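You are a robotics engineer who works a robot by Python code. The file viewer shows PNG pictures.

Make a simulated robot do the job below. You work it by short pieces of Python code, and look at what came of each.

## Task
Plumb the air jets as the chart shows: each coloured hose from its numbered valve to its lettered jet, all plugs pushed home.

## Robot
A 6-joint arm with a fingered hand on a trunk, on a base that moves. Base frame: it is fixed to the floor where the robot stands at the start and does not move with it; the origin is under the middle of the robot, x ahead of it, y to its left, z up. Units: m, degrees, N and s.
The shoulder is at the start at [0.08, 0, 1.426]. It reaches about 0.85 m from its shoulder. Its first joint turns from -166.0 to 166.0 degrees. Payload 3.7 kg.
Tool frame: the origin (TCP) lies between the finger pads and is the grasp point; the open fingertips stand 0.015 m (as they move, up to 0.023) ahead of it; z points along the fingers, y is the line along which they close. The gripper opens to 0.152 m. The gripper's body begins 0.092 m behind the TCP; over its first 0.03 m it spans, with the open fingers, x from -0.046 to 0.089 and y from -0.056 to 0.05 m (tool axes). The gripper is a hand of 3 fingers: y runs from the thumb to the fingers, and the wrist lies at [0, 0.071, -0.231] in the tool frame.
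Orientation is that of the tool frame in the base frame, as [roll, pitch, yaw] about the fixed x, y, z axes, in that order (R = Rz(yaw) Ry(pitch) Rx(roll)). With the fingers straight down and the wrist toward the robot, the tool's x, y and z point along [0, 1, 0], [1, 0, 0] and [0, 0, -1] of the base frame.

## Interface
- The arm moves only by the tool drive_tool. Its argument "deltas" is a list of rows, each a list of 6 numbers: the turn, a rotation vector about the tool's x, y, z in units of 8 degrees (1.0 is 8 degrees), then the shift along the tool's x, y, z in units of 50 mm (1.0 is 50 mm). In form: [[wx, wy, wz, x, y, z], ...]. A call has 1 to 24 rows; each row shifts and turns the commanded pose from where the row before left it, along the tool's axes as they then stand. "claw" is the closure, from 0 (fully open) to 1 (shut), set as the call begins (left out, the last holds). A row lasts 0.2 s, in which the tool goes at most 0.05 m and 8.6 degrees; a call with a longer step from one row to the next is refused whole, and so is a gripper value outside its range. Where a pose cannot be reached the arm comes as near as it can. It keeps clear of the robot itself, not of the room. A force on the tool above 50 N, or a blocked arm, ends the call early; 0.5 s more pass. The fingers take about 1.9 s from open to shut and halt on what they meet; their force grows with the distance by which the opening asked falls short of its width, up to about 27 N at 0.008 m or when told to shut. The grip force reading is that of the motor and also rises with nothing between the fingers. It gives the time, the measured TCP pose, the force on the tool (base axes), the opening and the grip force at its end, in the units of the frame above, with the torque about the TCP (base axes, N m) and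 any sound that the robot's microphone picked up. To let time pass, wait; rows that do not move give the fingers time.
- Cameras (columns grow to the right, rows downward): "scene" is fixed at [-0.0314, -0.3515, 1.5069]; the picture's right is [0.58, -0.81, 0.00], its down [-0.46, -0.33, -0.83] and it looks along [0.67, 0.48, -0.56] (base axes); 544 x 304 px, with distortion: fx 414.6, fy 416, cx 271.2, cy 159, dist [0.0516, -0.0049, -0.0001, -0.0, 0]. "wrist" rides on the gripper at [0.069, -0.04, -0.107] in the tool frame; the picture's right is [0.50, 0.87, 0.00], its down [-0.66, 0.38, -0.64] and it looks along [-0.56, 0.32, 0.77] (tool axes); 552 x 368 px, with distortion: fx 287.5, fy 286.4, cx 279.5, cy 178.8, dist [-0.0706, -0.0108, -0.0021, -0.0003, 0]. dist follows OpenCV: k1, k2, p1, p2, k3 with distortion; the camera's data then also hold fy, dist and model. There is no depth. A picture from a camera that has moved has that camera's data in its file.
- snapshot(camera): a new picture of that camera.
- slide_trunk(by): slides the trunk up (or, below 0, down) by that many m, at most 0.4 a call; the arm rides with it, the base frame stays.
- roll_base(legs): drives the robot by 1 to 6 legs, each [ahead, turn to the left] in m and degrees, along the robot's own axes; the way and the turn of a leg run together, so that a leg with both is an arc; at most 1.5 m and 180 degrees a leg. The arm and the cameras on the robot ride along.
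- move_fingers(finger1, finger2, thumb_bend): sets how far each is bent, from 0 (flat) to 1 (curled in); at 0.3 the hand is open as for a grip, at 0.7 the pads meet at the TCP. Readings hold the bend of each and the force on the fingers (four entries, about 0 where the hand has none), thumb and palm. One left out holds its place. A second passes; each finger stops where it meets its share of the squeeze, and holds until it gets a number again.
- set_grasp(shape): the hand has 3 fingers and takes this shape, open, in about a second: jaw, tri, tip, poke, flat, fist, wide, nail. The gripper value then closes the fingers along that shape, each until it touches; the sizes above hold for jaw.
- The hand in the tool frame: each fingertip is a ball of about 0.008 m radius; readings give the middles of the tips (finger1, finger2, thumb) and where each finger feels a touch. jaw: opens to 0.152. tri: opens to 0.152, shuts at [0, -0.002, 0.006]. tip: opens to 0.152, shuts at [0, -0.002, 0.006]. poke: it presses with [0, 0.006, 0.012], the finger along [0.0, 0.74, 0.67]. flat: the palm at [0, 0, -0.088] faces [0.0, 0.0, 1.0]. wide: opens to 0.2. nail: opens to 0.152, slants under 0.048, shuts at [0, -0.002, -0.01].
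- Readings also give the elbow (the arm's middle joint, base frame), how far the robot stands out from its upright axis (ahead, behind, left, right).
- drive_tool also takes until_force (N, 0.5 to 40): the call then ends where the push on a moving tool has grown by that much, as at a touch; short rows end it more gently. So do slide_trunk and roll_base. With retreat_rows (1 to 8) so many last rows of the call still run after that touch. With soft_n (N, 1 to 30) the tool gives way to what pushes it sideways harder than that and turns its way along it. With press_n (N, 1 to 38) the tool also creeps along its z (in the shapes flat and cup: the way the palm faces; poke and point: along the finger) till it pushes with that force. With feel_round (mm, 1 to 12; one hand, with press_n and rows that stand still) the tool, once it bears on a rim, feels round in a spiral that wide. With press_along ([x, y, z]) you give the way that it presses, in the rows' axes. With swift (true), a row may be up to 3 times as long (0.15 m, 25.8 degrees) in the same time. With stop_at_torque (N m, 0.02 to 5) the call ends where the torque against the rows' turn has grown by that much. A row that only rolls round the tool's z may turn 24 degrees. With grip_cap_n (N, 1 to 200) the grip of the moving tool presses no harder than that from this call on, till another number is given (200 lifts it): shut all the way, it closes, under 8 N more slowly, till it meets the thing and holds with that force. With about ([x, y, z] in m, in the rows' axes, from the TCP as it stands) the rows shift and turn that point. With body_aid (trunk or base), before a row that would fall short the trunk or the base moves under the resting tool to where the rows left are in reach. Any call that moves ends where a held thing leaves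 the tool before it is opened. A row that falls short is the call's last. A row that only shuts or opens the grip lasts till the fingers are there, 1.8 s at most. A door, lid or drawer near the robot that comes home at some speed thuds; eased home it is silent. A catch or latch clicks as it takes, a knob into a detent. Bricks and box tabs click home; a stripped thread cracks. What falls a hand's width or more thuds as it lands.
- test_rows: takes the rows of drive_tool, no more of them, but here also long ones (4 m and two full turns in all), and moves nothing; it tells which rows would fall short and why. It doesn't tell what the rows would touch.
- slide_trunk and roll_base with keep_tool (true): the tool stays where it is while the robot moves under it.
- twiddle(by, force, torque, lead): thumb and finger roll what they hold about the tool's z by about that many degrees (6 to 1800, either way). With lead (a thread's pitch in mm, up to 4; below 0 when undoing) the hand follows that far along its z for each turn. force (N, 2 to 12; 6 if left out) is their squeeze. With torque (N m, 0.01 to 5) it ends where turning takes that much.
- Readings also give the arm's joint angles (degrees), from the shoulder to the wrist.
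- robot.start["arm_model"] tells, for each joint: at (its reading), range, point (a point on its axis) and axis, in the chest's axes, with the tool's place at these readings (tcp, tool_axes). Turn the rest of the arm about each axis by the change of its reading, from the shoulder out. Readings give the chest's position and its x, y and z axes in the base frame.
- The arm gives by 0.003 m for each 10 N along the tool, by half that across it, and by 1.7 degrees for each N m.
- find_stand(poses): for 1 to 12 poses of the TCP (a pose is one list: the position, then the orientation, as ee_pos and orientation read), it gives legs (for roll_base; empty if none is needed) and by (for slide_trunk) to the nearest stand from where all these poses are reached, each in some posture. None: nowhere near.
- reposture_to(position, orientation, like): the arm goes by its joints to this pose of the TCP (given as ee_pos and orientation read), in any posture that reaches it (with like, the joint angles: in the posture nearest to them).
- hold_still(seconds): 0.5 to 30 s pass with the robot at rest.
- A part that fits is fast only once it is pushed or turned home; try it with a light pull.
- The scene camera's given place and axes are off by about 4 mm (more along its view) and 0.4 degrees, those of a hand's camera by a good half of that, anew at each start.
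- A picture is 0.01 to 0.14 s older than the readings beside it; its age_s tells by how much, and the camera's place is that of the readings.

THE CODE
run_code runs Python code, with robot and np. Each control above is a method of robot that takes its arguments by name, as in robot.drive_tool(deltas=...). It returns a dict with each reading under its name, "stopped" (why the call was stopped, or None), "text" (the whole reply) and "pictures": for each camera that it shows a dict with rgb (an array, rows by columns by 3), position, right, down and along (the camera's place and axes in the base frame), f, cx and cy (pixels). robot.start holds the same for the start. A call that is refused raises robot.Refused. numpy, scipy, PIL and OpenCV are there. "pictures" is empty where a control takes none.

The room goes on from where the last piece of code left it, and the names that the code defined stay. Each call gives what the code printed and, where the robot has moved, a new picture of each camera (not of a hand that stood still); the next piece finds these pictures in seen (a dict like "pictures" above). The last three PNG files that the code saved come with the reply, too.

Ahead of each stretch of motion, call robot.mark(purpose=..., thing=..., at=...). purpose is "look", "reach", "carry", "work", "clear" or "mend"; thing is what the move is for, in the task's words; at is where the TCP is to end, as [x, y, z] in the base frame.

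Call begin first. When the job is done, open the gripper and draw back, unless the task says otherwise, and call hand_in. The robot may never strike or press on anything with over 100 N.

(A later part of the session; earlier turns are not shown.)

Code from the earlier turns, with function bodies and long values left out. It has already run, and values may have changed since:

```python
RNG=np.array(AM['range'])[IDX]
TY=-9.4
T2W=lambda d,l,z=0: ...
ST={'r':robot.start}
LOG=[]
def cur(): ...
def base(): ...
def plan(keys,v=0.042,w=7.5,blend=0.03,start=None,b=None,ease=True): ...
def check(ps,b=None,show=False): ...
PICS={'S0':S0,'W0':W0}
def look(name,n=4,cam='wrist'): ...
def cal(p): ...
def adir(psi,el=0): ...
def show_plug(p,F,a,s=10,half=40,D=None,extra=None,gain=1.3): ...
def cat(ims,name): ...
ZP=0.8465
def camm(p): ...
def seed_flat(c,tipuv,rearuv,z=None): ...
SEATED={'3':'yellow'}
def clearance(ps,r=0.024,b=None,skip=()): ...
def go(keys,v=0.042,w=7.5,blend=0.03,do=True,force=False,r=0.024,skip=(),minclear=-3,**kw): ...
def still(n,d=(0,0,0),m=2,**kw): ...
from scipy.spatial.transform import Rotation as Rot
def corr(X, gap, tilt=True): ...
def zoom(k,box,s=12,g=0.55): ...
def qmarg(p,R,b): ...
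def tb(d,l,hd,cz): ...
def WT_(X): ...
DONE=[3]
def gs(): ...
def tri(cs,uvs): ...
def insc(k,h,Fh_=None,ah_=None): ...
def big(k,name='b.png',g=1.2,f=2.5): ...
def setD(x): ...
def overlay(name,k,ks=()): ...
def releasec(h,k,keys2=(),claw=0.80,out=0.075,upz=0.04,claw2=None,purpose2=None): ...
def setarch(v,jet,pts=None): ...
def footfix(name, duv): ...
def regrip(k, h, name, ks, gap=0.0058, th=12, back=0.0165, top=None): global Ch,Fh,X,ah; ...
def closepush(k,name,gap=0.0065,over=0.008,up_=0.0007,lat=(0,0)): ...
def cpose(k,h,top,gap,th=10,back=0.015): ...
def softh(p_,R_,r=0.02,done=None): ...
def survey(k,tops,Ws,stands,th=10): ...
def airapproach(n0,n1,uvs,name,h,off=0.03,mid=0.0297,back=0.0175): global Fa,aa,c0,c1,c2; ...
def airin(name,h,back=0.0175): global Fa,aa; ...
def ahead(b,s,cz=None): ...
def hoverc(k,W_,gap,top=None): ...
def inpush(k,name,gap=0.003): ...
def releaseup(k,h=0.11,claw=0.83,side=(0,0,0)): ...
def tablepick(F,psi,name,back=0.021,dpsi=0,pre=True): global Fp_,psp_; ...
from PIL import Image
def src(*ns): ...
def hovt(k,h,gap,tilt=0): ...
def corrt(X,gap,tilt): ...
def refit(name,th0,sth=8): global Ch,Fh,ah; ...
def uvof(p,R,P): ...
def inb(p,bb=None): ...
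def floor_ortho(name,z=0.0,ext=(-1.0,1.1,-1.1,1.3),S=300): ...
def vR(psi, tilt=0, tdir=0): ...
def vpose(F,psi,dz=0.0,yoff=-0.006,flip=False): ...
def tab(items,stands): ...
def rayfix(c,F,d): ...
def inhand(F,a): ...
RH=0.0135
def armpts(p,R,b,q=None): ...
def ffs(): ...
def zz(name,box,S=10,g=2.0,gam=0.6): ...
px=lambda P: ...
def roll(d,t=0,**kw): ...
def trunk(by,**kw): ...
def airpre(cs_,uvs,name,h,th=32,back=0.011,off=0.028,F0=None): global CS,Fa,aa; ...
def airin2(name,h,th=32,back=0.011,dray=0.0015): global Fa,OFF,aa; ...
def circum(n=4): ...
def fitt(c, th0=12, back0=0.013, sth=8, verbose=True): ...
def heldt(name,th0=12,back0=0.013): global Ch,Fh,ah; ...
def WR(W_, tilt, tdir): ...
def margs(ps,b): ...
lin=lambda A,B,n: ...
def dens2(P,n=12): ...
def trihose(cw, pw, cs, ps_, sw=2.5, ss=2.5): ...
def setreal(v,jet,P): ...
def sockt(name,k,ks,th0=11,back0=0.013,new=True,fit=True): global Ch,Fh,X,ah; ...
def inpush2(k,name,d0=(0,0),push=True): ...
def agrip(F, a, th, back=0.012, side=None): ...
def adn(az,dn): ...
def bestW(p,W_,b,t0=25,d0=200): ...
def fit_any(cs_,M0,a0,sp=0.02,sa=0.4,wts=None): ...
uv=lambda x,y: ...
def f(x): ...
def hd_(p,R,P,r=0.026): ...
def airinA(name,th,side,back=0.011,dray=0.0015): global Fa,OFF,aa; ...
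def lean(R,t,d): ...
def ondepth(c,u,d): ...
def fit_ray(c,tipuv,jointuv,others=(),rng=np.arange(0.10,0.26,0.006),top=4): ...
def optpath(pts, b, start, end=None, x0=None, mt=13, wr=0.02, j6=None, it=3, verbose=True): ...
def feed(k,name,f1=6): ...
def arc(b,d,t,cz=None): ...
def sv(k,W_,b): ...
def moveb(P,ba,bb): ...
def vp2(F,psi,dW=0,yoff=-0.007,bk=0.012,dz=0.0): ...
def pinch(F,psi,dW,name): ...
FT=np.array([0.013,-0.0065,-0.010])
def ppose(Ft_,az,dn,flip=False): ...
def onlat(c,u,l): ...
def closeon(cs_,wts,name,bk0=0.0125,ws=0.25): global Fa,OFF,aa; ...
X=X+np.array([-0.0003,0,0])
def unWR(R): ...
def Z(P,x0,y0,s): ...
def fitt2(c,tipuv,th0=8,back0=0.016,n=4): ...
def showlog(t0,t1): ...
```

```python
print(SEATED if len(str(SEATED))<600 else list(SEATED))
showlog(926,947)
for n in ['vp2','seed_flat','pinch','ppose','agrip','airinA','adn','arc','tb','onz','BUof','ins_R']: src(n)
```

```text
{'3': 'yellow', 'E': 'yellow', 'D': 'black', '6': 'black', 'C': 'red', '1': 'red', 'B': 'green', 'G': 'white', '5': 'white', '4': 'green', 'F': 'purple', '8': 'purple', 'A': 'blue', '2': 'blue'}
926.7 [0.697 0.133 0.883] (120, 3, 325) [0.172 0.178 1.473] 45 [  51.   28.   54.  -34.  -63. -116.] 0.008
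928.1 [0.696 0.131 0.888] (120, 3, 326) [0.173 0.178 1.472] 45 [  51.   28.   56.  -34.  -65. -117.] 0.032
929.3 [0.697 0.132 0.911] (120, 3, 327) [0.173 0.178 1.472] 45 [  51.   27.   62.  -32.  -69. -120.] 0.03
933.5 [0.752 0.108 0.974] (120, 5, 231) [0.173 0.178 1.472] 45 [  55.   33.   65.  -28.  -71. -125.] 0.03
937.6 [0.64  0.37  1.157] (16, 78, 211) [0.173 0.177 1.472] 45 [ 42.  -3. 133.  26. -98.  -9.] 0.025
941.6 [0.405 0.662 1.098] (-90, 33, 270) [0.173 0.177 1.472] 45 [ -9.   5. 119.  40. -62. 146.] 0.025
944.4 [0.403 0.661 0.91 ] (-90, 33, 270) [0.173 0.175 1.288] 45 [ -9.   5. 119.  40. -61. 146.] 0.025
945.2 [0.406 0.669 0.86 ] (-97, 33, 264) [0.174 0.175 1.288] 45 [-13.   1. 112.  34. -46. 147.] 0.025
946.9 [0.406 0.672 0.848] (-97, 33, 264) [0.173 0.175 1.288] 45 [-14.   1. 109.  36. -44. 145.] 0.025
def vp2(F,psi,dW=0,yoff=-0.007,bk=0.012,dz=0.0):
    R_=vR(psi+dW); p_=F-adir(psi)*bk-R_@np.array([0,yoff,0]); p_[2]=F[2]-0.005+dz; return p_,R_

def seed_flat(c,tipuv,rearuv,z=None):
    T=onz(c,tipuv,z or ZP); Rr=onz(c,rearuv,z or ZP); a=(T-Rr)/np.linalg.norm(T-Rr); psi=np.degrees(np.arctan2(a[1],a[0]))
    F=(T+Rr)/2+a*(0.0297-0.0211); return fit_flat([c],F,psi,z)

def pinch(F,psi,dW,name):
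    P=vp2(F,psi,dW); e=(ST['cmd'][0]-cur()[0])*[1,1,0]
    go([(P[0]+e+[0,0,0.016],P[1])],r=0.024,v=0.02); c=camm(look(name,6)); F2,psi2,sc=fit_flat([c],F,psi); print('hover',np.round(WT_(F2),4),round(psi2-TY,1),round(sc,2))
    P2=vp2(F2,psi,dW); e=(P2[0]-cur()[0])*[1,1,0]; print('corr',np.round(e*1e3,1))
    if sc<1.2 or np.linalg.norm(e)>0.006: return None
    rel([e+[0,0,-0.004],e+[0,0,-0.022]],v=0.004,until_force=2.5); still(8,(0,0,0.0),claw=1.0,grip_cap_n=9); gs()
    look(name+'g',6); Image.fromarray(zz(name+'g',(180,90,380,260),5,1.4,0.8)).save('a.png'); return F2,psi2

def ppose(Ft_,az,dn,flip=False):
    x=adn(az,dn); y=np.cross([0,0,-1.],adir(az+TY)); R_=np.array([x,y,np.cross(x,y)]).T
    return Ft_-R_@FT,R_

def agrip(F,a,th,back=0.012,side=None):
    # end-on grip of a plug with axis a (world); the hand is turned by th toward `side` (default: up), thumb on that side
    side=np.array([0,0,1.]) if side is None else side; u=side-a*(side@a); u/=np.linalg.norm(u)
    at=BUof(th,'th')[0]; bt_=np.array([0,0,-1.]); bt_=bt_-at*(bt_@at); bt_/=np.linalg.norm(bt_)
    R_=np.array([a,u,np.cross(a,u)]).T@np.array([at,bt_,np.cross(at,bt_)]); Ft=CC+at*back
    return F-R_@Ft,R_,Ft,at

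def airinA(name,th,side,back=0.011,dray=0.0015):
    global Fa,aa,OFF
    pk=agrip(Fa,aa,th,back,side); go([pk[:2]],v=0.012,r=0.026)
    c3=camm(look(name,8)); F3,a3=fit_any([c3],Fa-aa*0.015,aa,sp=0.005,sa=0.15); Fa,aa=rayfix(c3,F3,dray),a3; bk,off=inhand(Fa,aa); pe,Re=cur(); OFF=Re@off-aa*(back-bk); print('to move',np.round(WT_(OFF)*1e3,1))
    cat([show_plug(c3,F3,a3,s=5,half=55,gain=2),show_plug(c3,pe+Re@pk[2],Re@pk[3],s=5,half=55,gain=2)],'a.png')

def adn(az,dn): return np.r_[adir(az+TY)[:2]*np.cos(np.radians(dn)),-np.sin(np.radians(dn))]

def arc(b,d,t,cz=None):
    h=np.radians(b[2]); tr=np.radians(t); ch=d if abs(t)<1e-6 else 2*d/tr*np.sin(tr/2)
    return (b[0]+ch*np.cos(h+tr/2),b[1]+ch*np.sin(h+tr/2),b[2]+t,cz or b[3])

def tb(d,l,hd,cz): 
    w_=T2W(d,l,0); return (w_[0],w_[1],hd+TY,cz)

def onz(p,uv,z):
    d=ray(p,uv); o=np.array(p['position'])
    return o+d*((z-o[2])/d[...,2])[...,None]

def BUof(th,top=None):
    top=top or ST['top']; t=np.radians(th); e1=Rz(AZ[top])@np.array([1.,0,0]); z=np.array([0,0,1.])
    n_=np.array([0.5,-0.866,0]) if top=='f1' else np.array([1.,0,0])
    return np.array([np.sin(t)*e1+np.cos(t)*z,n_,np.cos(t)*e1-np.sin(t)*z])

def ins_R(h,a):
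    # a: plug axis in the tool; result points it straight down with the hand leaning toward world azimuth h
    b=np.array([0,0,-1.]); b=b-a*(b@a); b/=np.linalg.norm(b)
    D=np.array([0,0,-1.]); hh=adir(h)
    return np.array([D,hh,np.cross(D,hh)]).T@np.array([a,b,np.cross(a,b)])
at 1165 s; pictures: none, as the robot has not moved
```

```python
print(FT, ST['r']['stands out'])
def pickposes(F,lh):
    Fw=T2W(F[0],F[1],ZP); az=np.degrees(np.arctan2(lh-F[1],0.238-0.80))%360
    sf=adir(az+TY); Fh_=T2W(0.267,lh,0.751); g=agrip(Fh_,adn(az,53),32,0.0125,sf)[:2]
    return [vp2(Fw,180+TY,0,dz=0.045),vp2(Fw,180+TY,0),ppose(T2W(0.238,lh,0.808),az,17),(g[0]+sf*0.03+[0,0,0.026],g[1]),g]
HOS={'teal':(0.46,0.54),'orange':(0.466,0.657),'pink':(0.48,0.732)}
for nme,F in HOS.items():
    print(nme)
    for (d_,l_,h_) in [(0.19,0.087,45),(0.19,0.087,75),(0.173,0.178,45),(0.173,0.178,70),(0.17,0.28,60),(0.17,0.28,80),(0.15,0.35,60),(0.15,0.35,85),(0.12,0.42,70)]:
        out=[]
        for cz in (1.36,1.42,1.474):
            b=tb(d_,l_,h_,cz); out.append([round(qmarg(p,R,b)[0]) for p,R in pickposes(F,F[1]-0.04)])
        print((d_,l_,h_),out)
```

```text
[ 0.013  -0.0065 -0.01  ] [0.575, 0.268, 0.304, 0.304]
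teal
(0.19, 0.087, 45) [[-13, -1, -15, 11, 14], [7, -99, 2, 22, 26], [-99, -99, -99, 22, -99]]
(0.19, 0.087, 75) [[-12, 0, -17, 7, 9], [7, -99, -2, 17, 22], [-99, -99, -99, 28, -99]]
(0.173, 0.178, 45) [[-23, -14, -23, 4, 5], [-11, -1, -10, 14, 16], [1, 9, 4, 23, 28]]
(0.173, 0.178, 70) [[-20, -12, -22, -1, 0], [-9, 1, -10, 9, 12], [3, 6, 4, 20, 25]]
(0.17, 0.28, 60) [[-23, -15, -24, -7, -6], [-13, -5, -11, 1, 5], [-3, 7, 0, 5, 12]]
(0.17, 0.28, 80) [[-20, -12, -22, -12, -10], [-10, -2, -9, -1, 2], [0, 10, 2, 9, 14]]
(0.15, 0.35, 60) [[-17, -11, -20, -17, -14], [-8, 0, -8, -5, -2], [1, 10, -1, 2, 9]]
(0.15, 0.35, 85) [[-14, -7, -14, -21, -17], [-4, 3, -10, -8, -4], [5, 14, -6, 3, 9]]
(0.12, 0.42, 70) [[-8, -1, -23, -24, -19], [1, 9, -20, -11, -6], [10, 18, -16, 1, 7]]
orange
(0.19, 0.087, 45) [[-99, -99, -99, 18, -99], [-99, -99, -99, -99, -99], [-99, -99, -99, -99, -99]]
(0.19, 0.087, 75) [[-99, -99, -99, 22, -99], [-99, -99, -99, -99, -99], [-99, -99, -99, -99, -99]]
(0.173, 0.178, 45) [[-99, -99, -10, 12, 16], [-99, -99, 7, 24, 16], [-99, -99, -99, -99, -99]]
(0.173, 0.178, 70) [[3, -99, -13, 8, 12], [-99, -99, 4, 20, 21], [-99, -99, -99, -99, -99]]
(0.17, 0.28, 60) [[-19, -11, -22, 1, 3], [-8, 3, -9, 12, 14], [6, -99, 5, 22, 28]]
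(0.17, 0.28, 80) [[-17, -8, -21, -2, 0], [-5, 6, -8, 9, 12], [10, -99, 5, 20, 26]]
(0.15, 0.35, 60) [[-20, -12, -23, -6, -4], [-10, -1, -10, 4, 7], [1, 13, 2, 15, 19]]
(0.15, 0.35, 85) [[-16, -9, -20, -10, -8], [-6, 3, -8, 1, 4], [5, 19, 4, 12, 17]]
(0.12, 0.42, 70) [[-14, -7, -16, -17, -14], [-5, 3, -5, -5, -1], [5, 15, 3, 6, 12]]
pink
(0.19, 0.087, 45) [[-99, -99, -99, -99, -99], [-99, -99, -99, -99, -99], [-99, -99, -99, -99, -99]]
(0.19, 0.087, 75) [[-99, -99, -99, -99, -99], [-99, -99, -99, -99, -99], [-99, -99, -99, -99, -99]]
(0.173, 0.178, 45) [[-99, -99, -99, 23, -99], [-99, -99, -99, -99, -99], [-99, -99, -99, -99, -99]]
(0.173, 0.178, 70) [[-99, -99, -99, 19, -99], [-99, -99, -99, -99, -99], [-99, -99, -99, -99, -99]]
(0.17, 0.28, 60) [[-6, -99, -16, 7, 10], [-99, -99, -1, 18, 23], [-99, -99, -99, 24, -99]]
(0.17, 0.28, 80) [[-3, -99, -16, 4, 7], [-99, -99, -1, 15, 21], [-99, -99, -99, 23, -99]]
(0.15, 0.35, 60) [[-14, -6, -21, 0, 2], [-2, 13, -8, 10, 14], [-99, -99, 6, 21, 26]]
(0.15, 0.35, 85) [[-10, -1, -19, -4, -1], [3, -99, -6, 7, 11], [-99, -99, 7, 19, 20]]
(0.12, 0.42, 70) [[-13, -5, -19, -10, -8], [-2, 8, -7, 1, 4], [11, -99, 5, 12, 18]]
at 1165 s; pictures: none, as the robot has not moved
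```

```python
FTm=FT*[-1,1,1]
def pposem(Ft_,az,dn):
    x=-adn(az,dn); y=-np.cross([0,0,-1.],adir(az+TY)); R_=np.array([x,y,np.cross(x,y)]).T
    return Ft_-R_@FTm,R_
def pickposes(F,lh):
    Fw=T2W(F[0],F[1],ZP); az=np.degrees(np.arctan2(lh-F[1],0.238-0.80))%360
    sf=adir(az+TY); Fh_=T2W(0.267,lh,0.751); g=agrip(Fh_,adn(az,53),32,0.0125,sf)[:2]
    return [vp2(Fw,180+TY,180,dz=0.045),vp2(Fw,180+TY,180),pposem(T2W(0.238,lh,0.808),az,17),(g[0]+sf*0.03+[0,0,0.026],g[1]),g]
for nme,F in HOS.items():
    print(nme)
    for (d_,l_,h_) in [(0.19,0.087,45),(0.19,0.087,75),(0.173,0.178,45),(0.173,0.178,70),(0.17,0.28,60),(0.17,0.28,80),(0.12,0.28,60),(0.10,0.35,60)]:
        out=[]
        for cz in (1.36,1.42,1.474):
            b=tb(d_,l_,h_,cz); out.append([round(qmarg(p,R,b)[0]) for p,R in pickposes(F,F[1]-0.04)])
        print((d_,l_,h_),out)
```

```text
teal
(0.19, 0.087, 45) [[25, 28, -3, 11, 14], [30, 34, 3, 22, 26], [35, 40, 11, 22, -99]]
(0.19, 0.087, 75) [[30, 34, -5, 7, 9], [35, 37, -6, 17, 22], [37, 39, 1, 28, -99]]
(0.173, 0.178, 45) [[27, 26, -2, 4, 5], [26, 25, 4, 14, 16], [25, 27, 9, 23, 28]]
(0.173, 0.178, 70) [[25, 27, -6, -1, 0], [26, 26, -7, 9, 12], [26, 28, -1, 20, 25]]
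(0.17, 0.28, 60) [[16, 17, 6, -7, -6], [17, 16, 14, 1, 5], [16, 17, -7, 5, 12]]
(0.17, 0.28, 80) [[15, 20, -26, -12, -10], [19, 19, -23, -1, 2], [19, 20, -19, 9, 14]]
(0.12, 0.28, 60) [[16, 23, -24, -13, -11], [24, 24, -21, -2, 1], [24, 25, -17, 9, 14]]
(0.1, 0.35, 60) [[9, 16, 20, -21, -17], [18, 23, 27, -9, -4], [23, 24, 31, 3, 9]]
orange
(0.19, 0.087, 45) [[23, 27, -5, 18, -99], [29, 14, 3, -99, -99], [-99, -99, 18, -99, -99]]
(0.19, 0.087, 75) [[27, 32, -5, 22, -99], [34, 13, -6, -99, -99], [-99, -99, 6, -99, -99]]
(0.173, 0.178, 45) [[26, 30, -7, 12, 16], [32, 37, -2, 24, 16], [38, 33, 6, -99, -99]]
(0.173, 0.178, 70) [[31, 35, -2, 8, 12], [36, 42, -7, 20, 21], [43, 31, -3, -99, -99]]
(0.17, 0.28, 60) [[27, 29, -7, 1, 3], [29, 29, -4, 12, 14], [29, 31, 4, 22, 28]]
(0.17, 0.28, 80) [[26, 29, -5, -2, 0], [29, 29, -4, 9, 12], [29, 30, -6, 20, 26]]
(0.12, 0.28, 60) [[28, 35, -2, -3, 0], [36, 36, -1, 8, 12], [36, 39, 3, 19, 18]]
(0.1, 0.35, 60) [[21, 28, -15, -11, -8], [31, 31, -13, 0, 4], [31, 33, -9, 12, 19]]
pink
(0.19, 0.087, 45) [[-99, -99, -1, -99, -99], [-99, -99, -99, -99, -99], [-99, -99, -99, -99, -99]]
(0.19, 0.087, 75) [[-99, -99, -7, -99, -99], [-99, -99, 3, -99, -99], [-99, -99, -99, -99, -99]]
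(0.173, 0.178, 45) [[27, 31, -8, 23, -99], [33, 11, -1, -99, -99], [-99, -99, 12, -99, -99]]
(0.173, 0.178, 70) [[31, 36, -3, 19, -99], [35, 9, -8, -99, -99], [-99, -99, 1, -99, -99]]
(0.17, 0.28, 60) [[32, 36, -5, 7, 10], [38, 42, -6, 18, 23], [43, 37, 0, 24, -99]]
(0.17, 0.28, 80) [[34, 40, 2, 4, 7], [40, 40, -2, 15, 21], [41, 32, -7, 23, -99]]
(0.12, 0.28, 60) [[36, 43, 8, 4, 8], [44, 42, 5, 16, 22], [39, 13, 2, -99, -99]]
(0.1, 0.35, 60) [[29, 37, -1, -4, -1], [39, 42, 0, 7, 12], [42, 34, 4, 20, -99]]
at 1165 s; pictures: none, as the robot has not moved
```

```python
bV=base()
def spin(P,s,Ft=None):
    p,R=P; Ft=FTm if Ft is None else Ft; R2=R@Rot.from_rotvec([np.radians(s),0,0]).as_matrix(); return p+R@Ft-R2@Ft,R2
for cz in (1.36,1.40,1.44):
    b=(*bV[:3],cz)
    for lh in (0.50,0.46):
        PP=pickposes(HOS['teal'],lh); print(cz,lh,[round(qmarg(p,R,b)[0]) for p,R in PP],[round(qmarg(*spin(PP[2],s),b)[0]) for s in (-20,-10,10,20)])
b=(*bV[:3],1.40)
for p,R in pickposes(HOS['teal'],0.5): print(np.round(WT_(p),3),unWR(R),np.round(qmarg(p,R,b)[1]))
print(RNG)
Q=ahead(bV,-0.26,1.474); print(np.round(WT_([Q[0],Q[1],0]),3))
for k in 'HIJ':
    for W_ in (210,195,180): P=hoverc(k,W_,0.0); m,q=qmarg(*P,Q); print(k,W_,round(m),np.round(q),clearance([P],RH,Q))
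```

```text
1.36 0.5 [21, 24, -1, 16, 19] [-2, -2, 2, 7]
1.36 0.46 [21, 24, -4, 11, 13] [-5, -5, -2, 1]
1.4 0.5 [24, 27, 4, 24, 28] [1, 2, 8, 17]
1.4 0.46 [24, 27, -1, 18, 21] [-3, -2, 3, 10]
1.44 0.5 [27, 32, 9, 27, -99] [6, 6, 16, 18]
1.44 0.46 [27, 32, 4, 26, 23] [1, 2, 10, 18]
[0.472 0.533 0.887] (-90, 0, 180) [-46.  20.  83.  20. -69. 148.]
[0.472 0.533 0.842] (-90, 0, 180) [-46.  20.  74.  22. -60. 145.]
[0.254 0.495 0.802] (-86, 17, 184) [ -89.    4.   85.  -24.  -52. -168.]
[0.245 0.498 0.783] (4, 5, 4) [-66.  21.  57.  43. -91.  72.]
[0.275 0.501 0.757] (4, 5, 4) [-62.  26.  42.  42. -87.  62.]
[[-164.  164.]
 [ -66.  124.]
 [   2.  147.]
 [-164.  164.]
 [-115.   55.]
 [-172.  172.]]
[-0.064  0.022  0.   ]
H 210 39 [ 25.  28.  60.  24. -62. 133.] {'jets': (27, 'th'), 'plugs': (18, 'th')}
H 195 21 [ 23.  26.  62.  15. -57. 151.] {'jets': (27, 'th'), 'plugs': (14, 'f2')}
H 180 1 [ 22.  26.  63.   4. -54. 171.] {'jets': (27, 'th'), 'plugs': (9, 'f2')}
I 210 44 [ 29.  29.  56.  26. -62. 127.] {'jets': (27, 'th')}
I 195 27 [ 28.  28.  59.  18. -57. 145.] {'jets': (27, 'th')}
I 180 7 [ 26.  27.  60.   8. -54. 165.] {'jets': (27, 'th'), 'plugs': (33, 'f2')}
J 210 39 [ 34.  32.  51.  28. -62. 122.] {'jets': (27, 'th')}
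J 195 32 [ 32.  30.  55.  21. -57. 140.] {'jets': (27, 'th')}
J 180 13 [ 31.  29.  56.  11. -53. 159.] {'jets': (27, 'th')}
at 1165 s; pictures: none, as the robot has not moved
```

```python
b=(*bV[:3],1.42)
for lh,az in ((0.52,182),(0.50,186),(0.50,195)):
  for dn in (6,12,17):
    print(lh,az,dn,[(s,np.round(qmarg(*spin(pposem(T2W(0.238,lh,0.808),az,dn),s),b)[1][3:]).tolist()) for s in (-15,0,15,25)])
```

```text
0.52 182 6 [(-15, [-8.0, -58.0, -175.0]), (0, [-10.0, -46.0, -174.0]), (15, [-15.0, -27.0, -169.0]), (25, [-32.0, -12.0, -153.0])]
0.52 182 12 [(-15, [-16.0, -59.0, -170.0]), (0, [-20.0, -47.0, -168.0]), (15, [-29.0, -29.0, -159.0]), (25, [-52.0, -16.0, -136.0])]
0.52 182 17 [(-15, [-23.0, -60.0, -166.0]), (0, [-27.0, -48.0, -163.0]), (15, [-39.0, -31.0, -152.0]), (25, [-63.0, -19.0, -129.0])]
0.5 186 6 [(-15, [-6.0, -60.0, -180.0]), (0, [-6.0, -46.0, 180.0]), (15, [-5.0, -26.0, 179.0]), (25, [-3.0, -10.0, 176.0])]
0.5 186 12 [(-15, [-14.0, -60.0, -175.0]), (0, [-16.0, -46.0, -174.0]), (15, [-21.0, -27.0, -169.0]), (25, [-37.0, -12.0, -154.0])]
0.5 186 17 [(-15, [-21.0, -61.0, -171.0]), (0, [-24.0, -47.0, -169.0]), (15, [-33.0, -29.0, -160.0]), (25, [-55.0, -15.0, -139.0])]
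0.5 195 6 [(-15, [-1.0, -60.0, 169.0]), (0, [4.0, -46.0, 164.0]), (15, [19.0, -28.0, 149.0]), (25, [52.0, -17.0, 116.0])]
0.5 195 12 [(-15, [-10.0, -59.0, 174.0]), (0, [-6.0, -44.0, 171.0]), (15, [5.0, -25.0, 160.0]), (25, [37.0, -12.0, 127.0])]
0.5 195 17 [(-15, [-17.0, -59.0, 179.0]), (0, [-15.0, -44.0, 176.0]), (15, [-10.0, -24.0, 171.0]), (25, [13.0, -8.0, 148.0])]
at 1165 s; pictures: none, as the robot has not moved
```

```python
robot.mark(purpose='clear',thing='blue hose plug in valve 2',at=[float(x) for x in T2W(0.80,0.19,0.93)])
still(2,(0,0,0.005)); still(4,(0,0,0.010),m=4,claw=0.79)
pc,Rc_=ST['cmd']; print(np.round(WT_(pc),3))
go([(T2W(0.700,0.203,0.915),Rc_),(T2W(0.725,0.192,0.925),Rc_),(T2W(0.76,0.188,0.928),Rc_)],v=0.015,r=0.024,blend=0.01,until_force=4,skip=('2',),minclear=-6); gs()
```

```text
t 1165.8 pos [0.7217, 0.0892, 0.8886] ori [174.2, -0.4, -159.3] F [-0.3, -0.3, 12.8] ff [26.0, 26.1, 25.9, 0.1] chz 1.4731 stop  []
t 1167.1 pos [0.7207, 0.0904, 0.8915] ori [173.9, -0.8, -159.3] F [1.6, 0.0, -0.1] ff [0.0, 0.0, 0.0, 0.0] chz 1.4733 stop  []
[0.694 0.204 0.893]
rows 7 margin 29 maxstep 5 minJ6 80 end [  -0.   35.   52.  -33.  -80. -101.] | every row is in reach | {'valves': (24, 'th'), 'plugs': (5, 'th')}
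t 1170.9 pos [0.7831, 0.0602, 0.9264] ori [173.9, -0.6, -159.4] F [0.7, -0.4, 1.0] ff [0.0, 0.0, 0.0, 0.0] chz 1.4733 stop  []
[0.0, 0.0, 0.0] [[21.1, 11.9, -10.3], [-21.2, 12.4, -10.1], [0.4, -23.8, -9.9]] []
at 1171 s; pictures: scene, wrist
```

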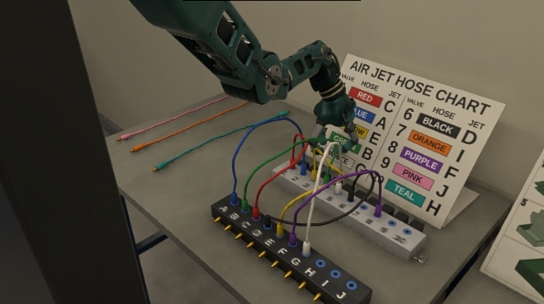

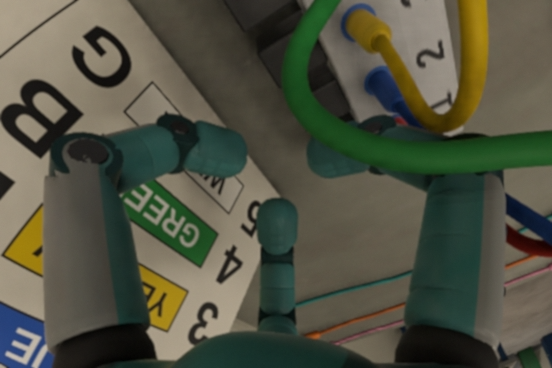

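```python
go([(T2W(0.803,0.195,0.935),Rc_)],v=0.02,r=0.024,until_force=4); gs(); cw=camm(look('bw2',6)); cs=look('bs2',8,'scene'); big('bw2','a.png'); Image.fromarray(zoom('bs2',(220,90,370,210),8,0.8)).save('b.png')
```

```text
rows 4 margin 16 maxstep 13 minJ6 65 end [ -0.  52.  18. -37. -65. -92.] | would fall short: row 4 (row 4: the arm is stretched; short by 0.004 m and 0.0 degrees; the last pose is in reach with the trunk moved by -0.15 m; with body_aid the robot looks for a place from which the rows are in reach) | {'chart': (23, 'th')}
Traceback (most recent call last):
  File "code593", line 1, in <module>
    go([(T2W(0.803,0.195,0.935),Rc_)],v=0.02,r=0.024,until_force=4); gs(); cw=camm(look('bw2',6)); cs=look('bs2',8,'scene'); big('bw2','a.png'); Image.fromarray(zoom('bs2',(220,90,370,210),8,0.8)).save('b.png')
    ~~^^^^^^^^^^^^^^^^^^^^^^^^^^^^^^^^^^^^^^^^^^^^^^^^^^^^^^^^^^^^^
  File "code69", line 34, in go
    if not force and (not t.startswith('every') or any(x[0]<minclear for x in cl.values())): raise RuntimeError('path not safe')
                                                                                             ^^^^^^^^^^^^^^^^^^^^^^^^^^^^^^^^^^^
RuntimeError: path not safe
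at 1171 s; pictures: scene, wrist
```

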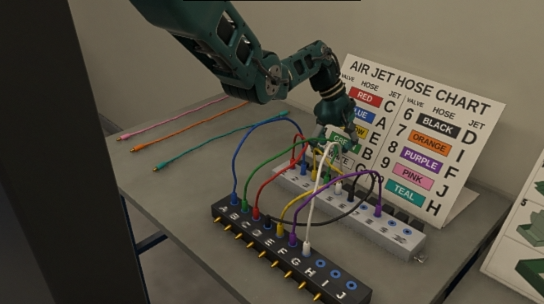

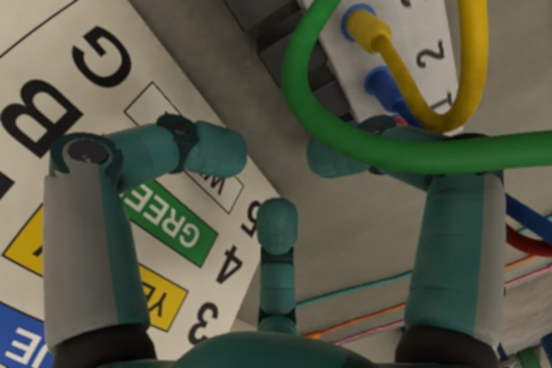

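```python
go([(T2W(0.803,0.197,0.94),lean(Rc_,6,180))],v=0.02,r=0.024,until_force=4); gs(); cw=camm(look('bw2',6)); cs=look('bs2',8,'scene'); big('bw2','a.png'); Image.fromarray(zoom('bs2',(220,90,370,210),8,0.8)).save('b.png')
```

```text
rows 4 margin 37 maxstep 3 minJ6 73 end [ -1.  40.  44. -36. -73. -96.] | every row is in reach | {'chart': (28, 'th')}
t 1173.1 pos [0.8251, 0.0648, 0.9369] ori [176.9, 4.5, -159.2] F [0.1, 0.1, -0.6] ff [0.0, 0.0, 0.0, 0.1] chz 1.4733 stop  []
[0.0, 0.0, 0.0] [[21.1, 11.9, -10.3], [-21.2, 12.4, -10.1], [0.4, -23.8, -9.9]] []
at 1173 s; pictures: scene, wrist, a.png, b.png
```

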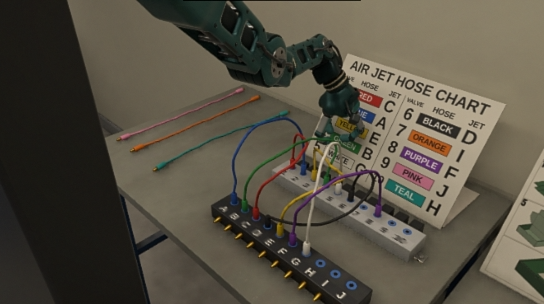

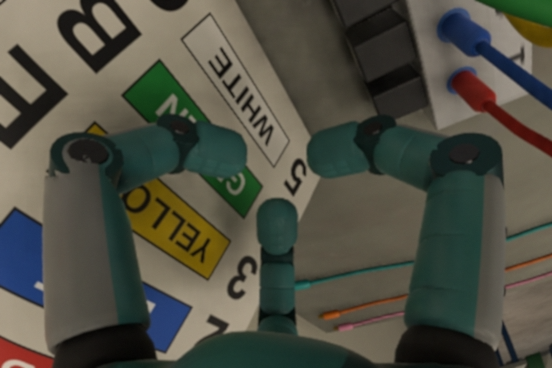

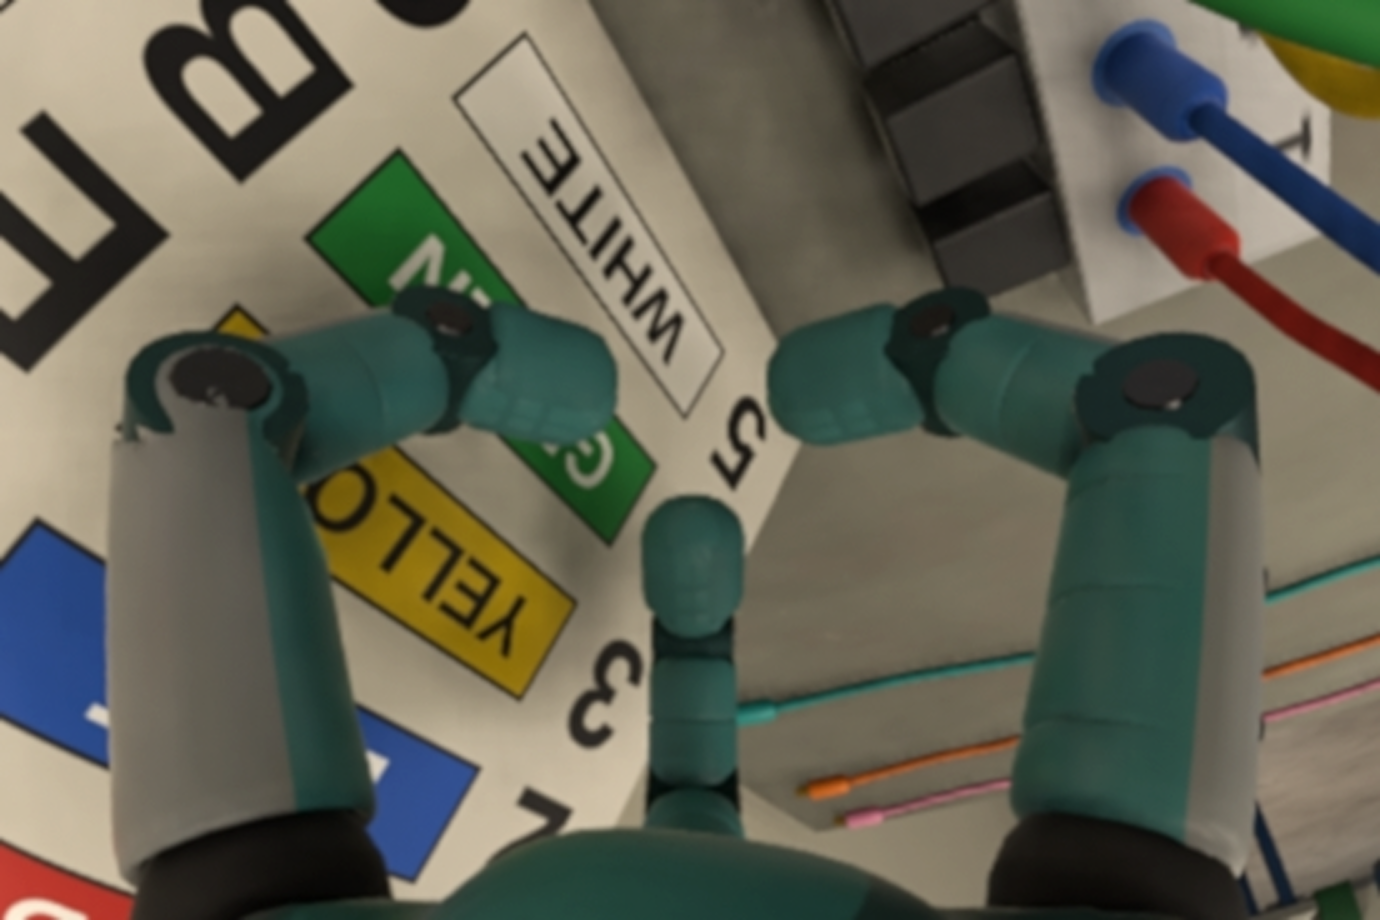

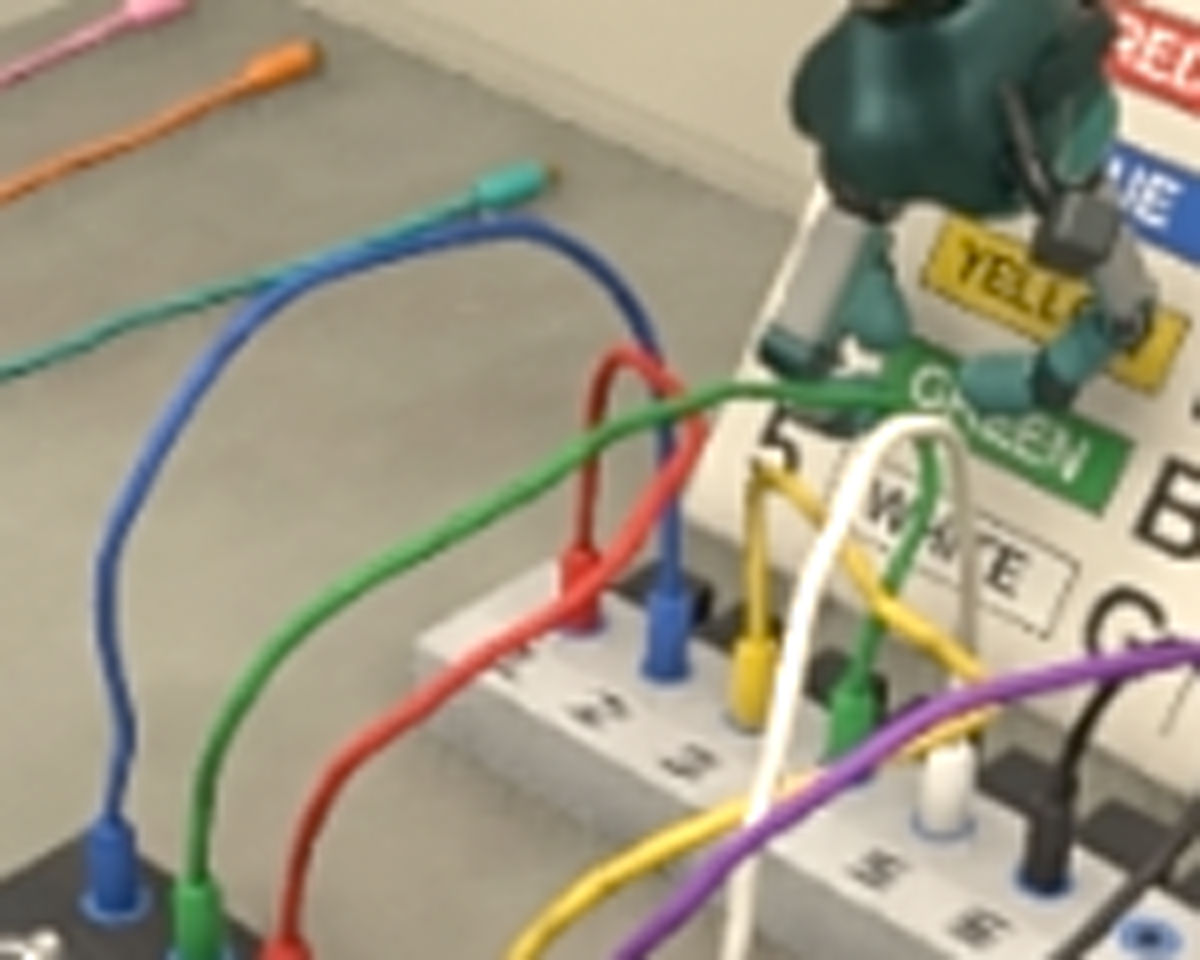

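```python
DONE_OLD=list(DONE)
Image.fromarray(zoom('bs2',(105,120,185,180),15,0.8)).save('a.png'); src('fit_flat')
```

```text
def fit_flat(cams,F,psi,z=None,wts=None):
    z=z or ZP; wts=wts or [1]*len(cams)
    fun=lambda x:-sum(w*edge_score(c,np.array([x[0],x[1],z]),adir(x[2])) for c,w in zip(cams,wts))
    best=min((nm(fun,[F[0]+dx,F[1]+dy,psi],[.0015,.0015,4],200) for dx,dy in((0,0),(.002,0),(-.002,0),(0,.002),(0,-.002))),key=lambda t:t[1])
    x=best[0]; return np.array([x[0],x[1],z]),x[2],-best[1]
at 1173 s; pictures: a.png
```

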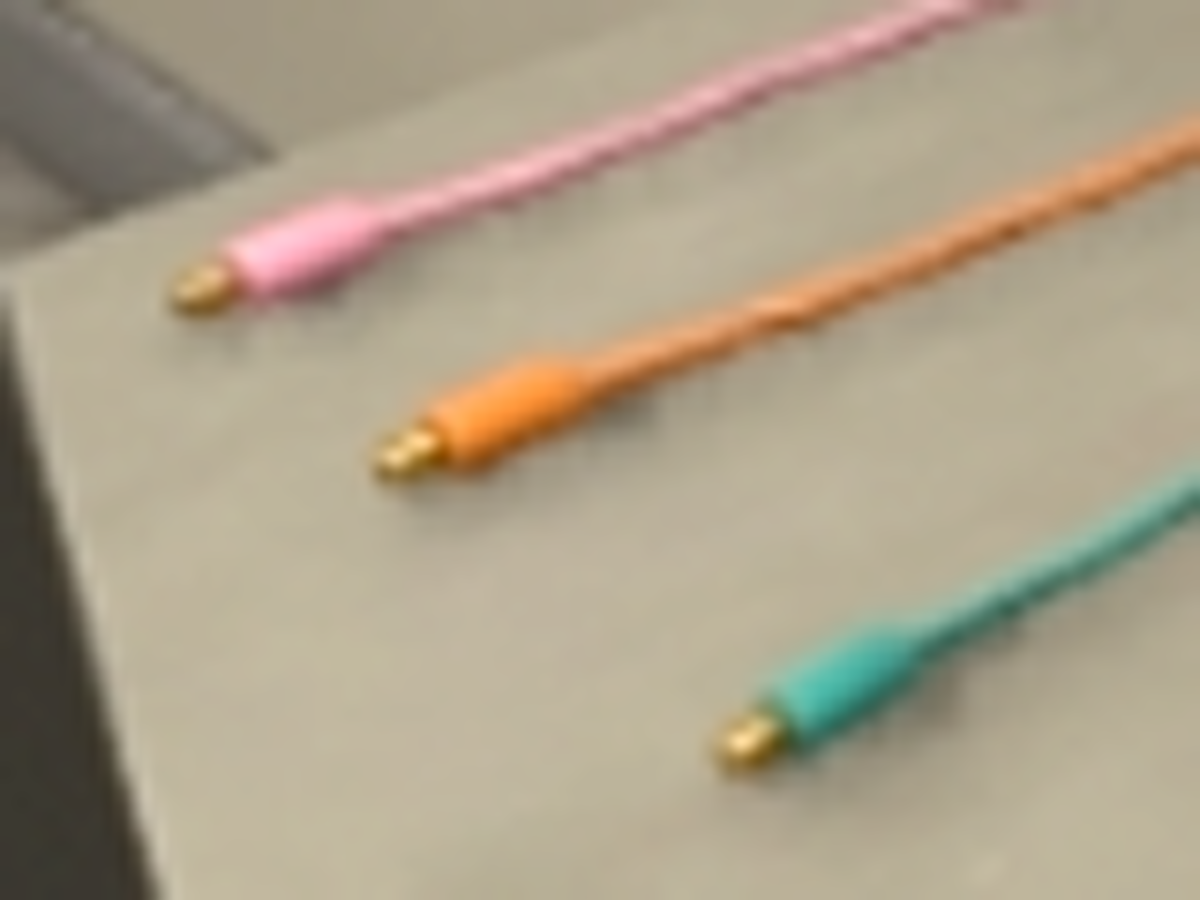

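```python
cs=cal(PICS['bs2']); U_=lambda x,y:np.array([105+(x+.5)/15-.5,120+(y+.5)/15-.5])
FP={}
for nme,t_,r_ in (('teal',(722,758),(915,645)),('orange',(378,468),(590,385)),('pink',(172,298),(382,222))):
    F,psi,sc=seed_flat(cs,U_(*t_),U_(*r_)); FP[nme]=(F,psi); print(nme,np.round(WT_(F),4),round((psi-TY)%360,1),round(sc,2))
F,psi=FP['teal']; b0=base()
hov=vp2(F,psi,180,dz=0.045+0.055); print(unWR(hov[1]),qmarg(*hov,b0))
st=ST['cmd']
ks=optpath([(0.80,0.21,1.01),(0.76,0.34,1.00),(0.66,0.45,0.96),(0.56,0.50,0.945)],b0,st,hov,x0=[(118,-8,-4),(75,-15,-8),(15,-15,-10),(-40,-8,-8)])
ps=plan(ks,start=st); print(check(ps),clearance(ps,0.026)); print([np.round(WT_(armpts(p,R,b0)[1]),2).tolist() for p,R in ps[::4]])
```

```text
teal [0.4654 0.5254 0.8465] 197.1 2.26
orange [0.4688 0.6529 0.8465] 189.1 2.51
pink [0.4712 0.736  0.8465] 188.1 1.8
(-73, 0, 180) (np.float64(36.15940089136416), array([-42.4552,  20.5419,  78.3995,  31.1203, -73.415 , 127.4149]))
[[107.0, -9.0, -2.0], [81.0, -15.0, 5.0], [13.0, -24.0, 8.0], [-33.0, -9.0, 3.0]]
rows 28 margin 11 maxstep 16 minJ6 73 end [-42.  21.  78.  31. -73. 127.] {'chart': (27, 'th')}
[[0.51, 0.17, 1.23], [0.49, 0.22, 1.24], [0.51, 0.3, 1.31], [0.49, 0.31, 1.31], [0.46, 0.31, 1.27], [0.43, 0.29, 1.23], [0.39, 0.26, 1.19], [0.35, 0.23, 1.17]]
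at 1173 s; pictures: none, as the robot has not moved
```

```python
ks=optpath([(0.805,0.22,1.01),(0.78,0.37,0.995),(0.67,0.47,0.96),(0.56,0.51,0.945)],b0,st,hov,x0=[(112,-8,-2),(78,-12,4),(13,-22,8),(-33,-9,3)])
robot.mark(purpose='reach',thing='teal hose near plug',at=[float(x) for x in vp2(F,psi,180)[0]])
go(ks,r=0.026,claw=0.78); trunk(-0.055); c=camm(look('t0',8)); big('t0','a.png')
```

```text
[[102.0, -12.0, -4.0], [67.0, -24.0, -1.0], [17.0, -25.0, 2.0], [-30.0, -11.0, 5.0]]
rows 28 margin 14 maxstep 13 minJ6 73 end [-42.  21.  78.  31. -73. 127.] | every row is in reach | {'chart': (37, 'th')}
t 1176.5 pos [0.7508, 0.3427, 0.9623] ori [157.5, 10.5, 101.4] F [-0.2, -0.8, 0.1] ff [0.1, 0.1, 0.1, 0.0] chz 1.4736 stop  []
t 1179.5 pos [0.5613, 0.4396, 0.9419] ori [180.0, 0.0, 7.6] F [0.5, 0.7, 0.7] ff [0.1, 0.0, 0.1, 0.0] chz 1.4739 stop  []
t 1180.7 pos [0.5613, 0.4398, 0.8865] ori [-180.0, -0.1, 7.8] F [0.0, -1.1, 0.4] ff [0.0, 0.0, 0.0, 0.0] chz 1.4187 stop  []
at 1181 s; pictures: scene, wrist, a.png
```

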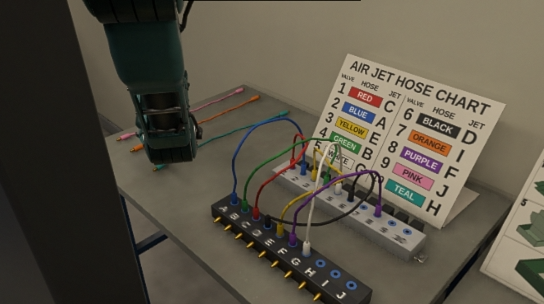

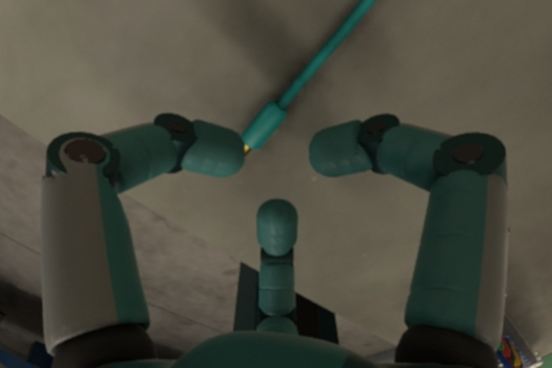

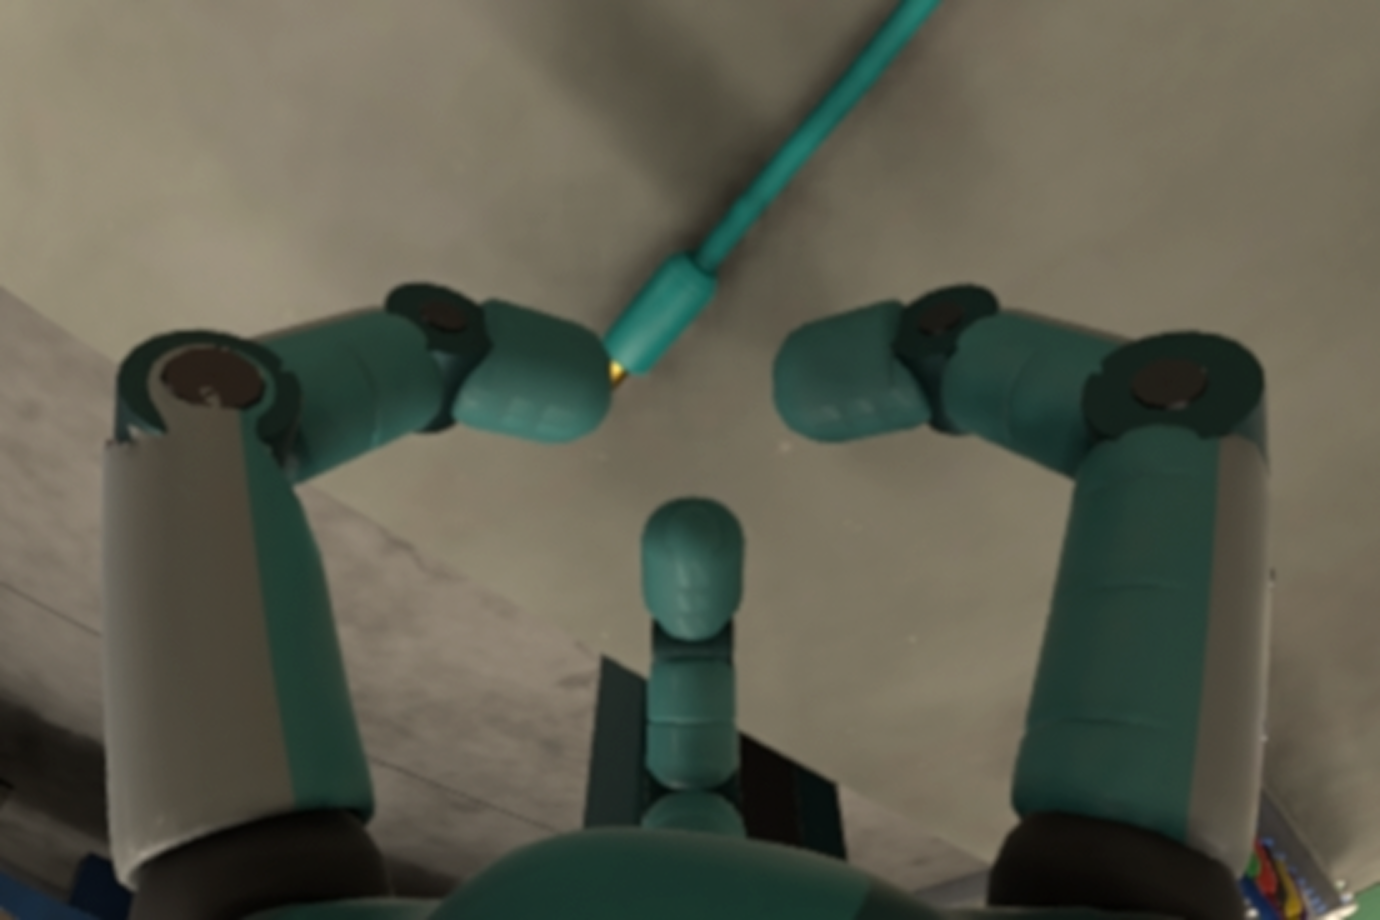

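```python
F1,psi1,sc=seed_flat(c,uv(596,396),uv(703,268)); print(np.round(WT_(F1),4),round((psi1-TY)%360,1),round(sc,2))
cat([show_plug(c,F1,adir(psi1),s=6,half=45,gain=1.5)],'b.png')
if np.linalg.norm(F1-F)<0.012 and abs((psi1-psi+180)%360-180)<8:
    res=pinch(F1,psi1,180,'t1'); print(res)
```

```text
[0.4623 0.5284 0.8465] 188.9 1.71
at 1181 s; pictures: b.png
```

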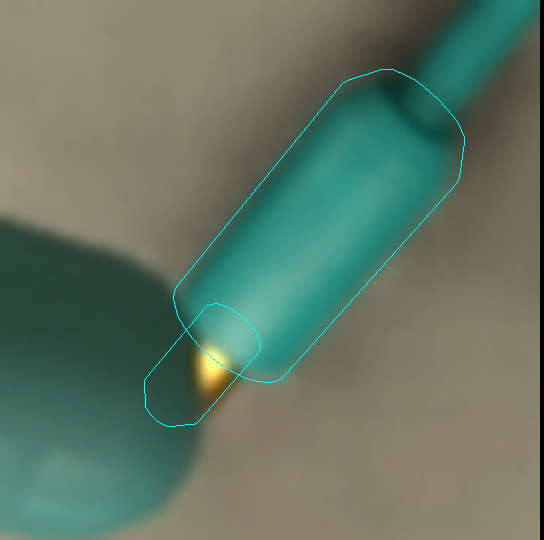

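```python
res=pinch(F1,psi1+1,180,'t1'); print(res)
```

```text
rows 2 margin 40 maxstep 4 minJ6 64 end [-44.  19.  74.  28. -64. 132.] | every row is in reach | {'table': (20, 'f1')}
t 1181.5 pos [0.554, 0.4385, 0.8566] ori [-179.9, 0.3, 0.2] F [0.3, -0.7, 0.2] ff [0.0, 0.1, 0.1, 0.0] chz 1.4188 stop  []
hover [0.4628 0.5289 0.8465] -170.6 1.98
corr [ 1.1  0.8 -0. ]
t 1183.4 pos [0.556, 0.4387, 0.8389] ori [-179.8, 0.2, 0.3] F [0.1, 0.3, 1.0] ff [0.1, 0.7, 0.0, 0.1] chz 1.4187 stop stopped in row 6: the force on the tool changed by as much a []
t 1185.9 pos [0.556, 0.4387, 0.8387] ori [-179.8, 0.2, 0.3] F [0.1, 0.6, -0.1] ff [4.4, 2.8, 7.0, 0.0] chz 1.4187 stop  ['mean force: [0.01, -0.08, 0.55]']
[4.4, 2.8, 7.0] [[13.4, 7.6, -10.7], [-11.5, 6.7, -10.9], [-0.5, -17.8, -9.8]] [[10.4, 1.4, -10.4], [-10.5, 1.6, -11.1], [-0.3, -13.1, -10.1]]
(array([0.543 , 0.4462, 0.8465]), np.float64(-179.9549442113198))
at 1186 s; pictures: scene, wrist, a.png
```

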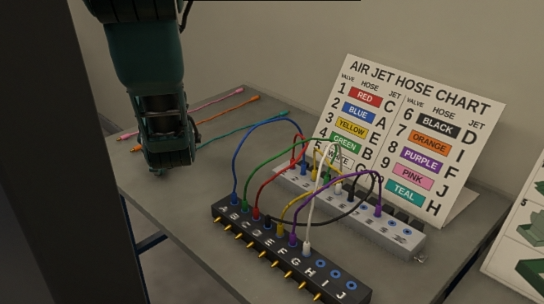

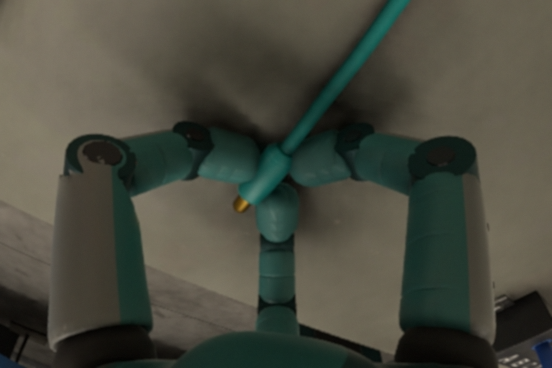

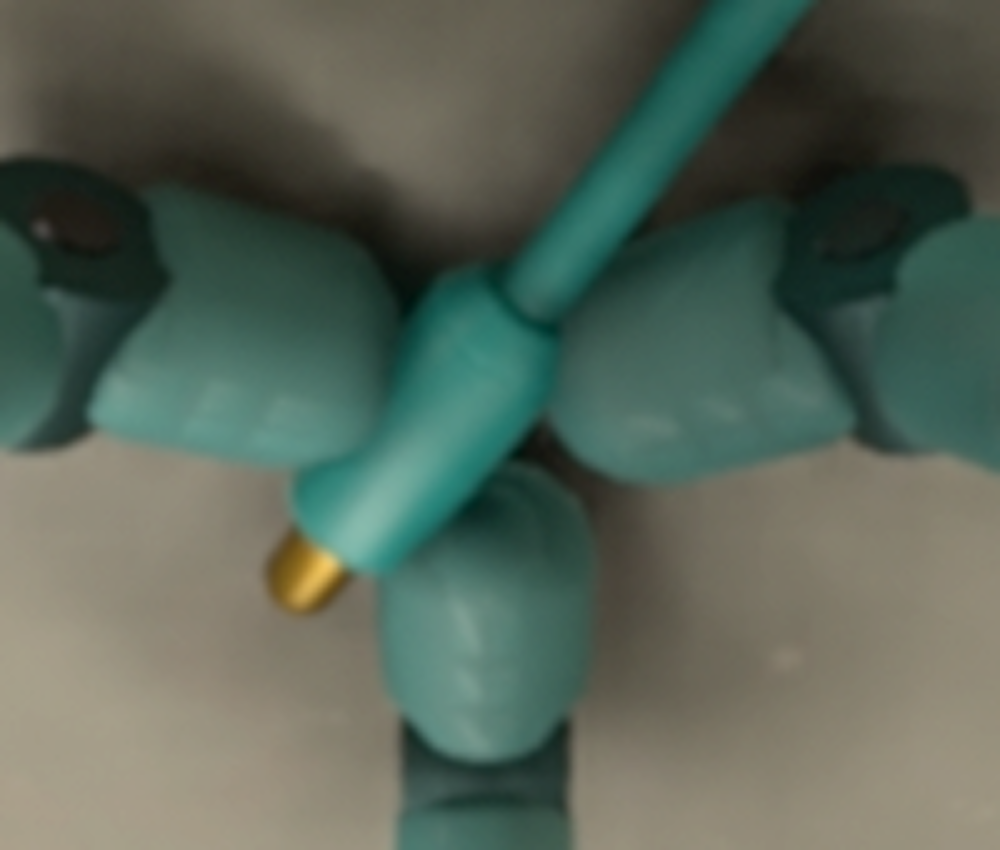

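```python
def Pm(d,l,z,az,dn,s=0): return spin(pposem(T2W(d,l,z),az,dn),s)
pc,Rc_=ST['cmd']
kd=[(cur()[0]+[0,0,0.008],Rc_),Pm(0.35,0.50,0.859,194,0,2),Pm(0.285,0.482,0.842,198,8,6),Pm(0.24,0.468,0.808,201,15,10)]
robot.mark(purpose='carry',thing='teal hose to the table edge',at=[float(x) for x in kd[-1][0]])
ps=go(kd,do=False,r=RH,blend=0.015); print(check(ps,show=True))
```

```text
rows 8 margin 16 maxstep 11 minJ6 31 end [-82.  -8.  91.   3. -31. 156.] | every row is in reach | {'table': (4, 'f1')}
[[-44.  20.  69.  30. -60. 130.]
 [-45.  18.  74.  29. -62. 132.]
 [-48.  13.  80.  28. -63. 135.]
 [-52.   9.  86.  26. -63. 138.]
 [-57.   5.  91.  24. -61. 141.]
 [-64.  -0.  95.  20. -54. 144.]
 [-71.  -4.  96.  15. -46. 147.]
 [-79.  -7.  92.   7. -35. 153.]
 [-82.  -8.  91.   3. -31. 156.]]
rows 8 margin 16 maxstep 11 minJ6 31 end [-82.  -8.  91.   3. -31. 156.]
at 1186 s; pictures: scene, wrist
```

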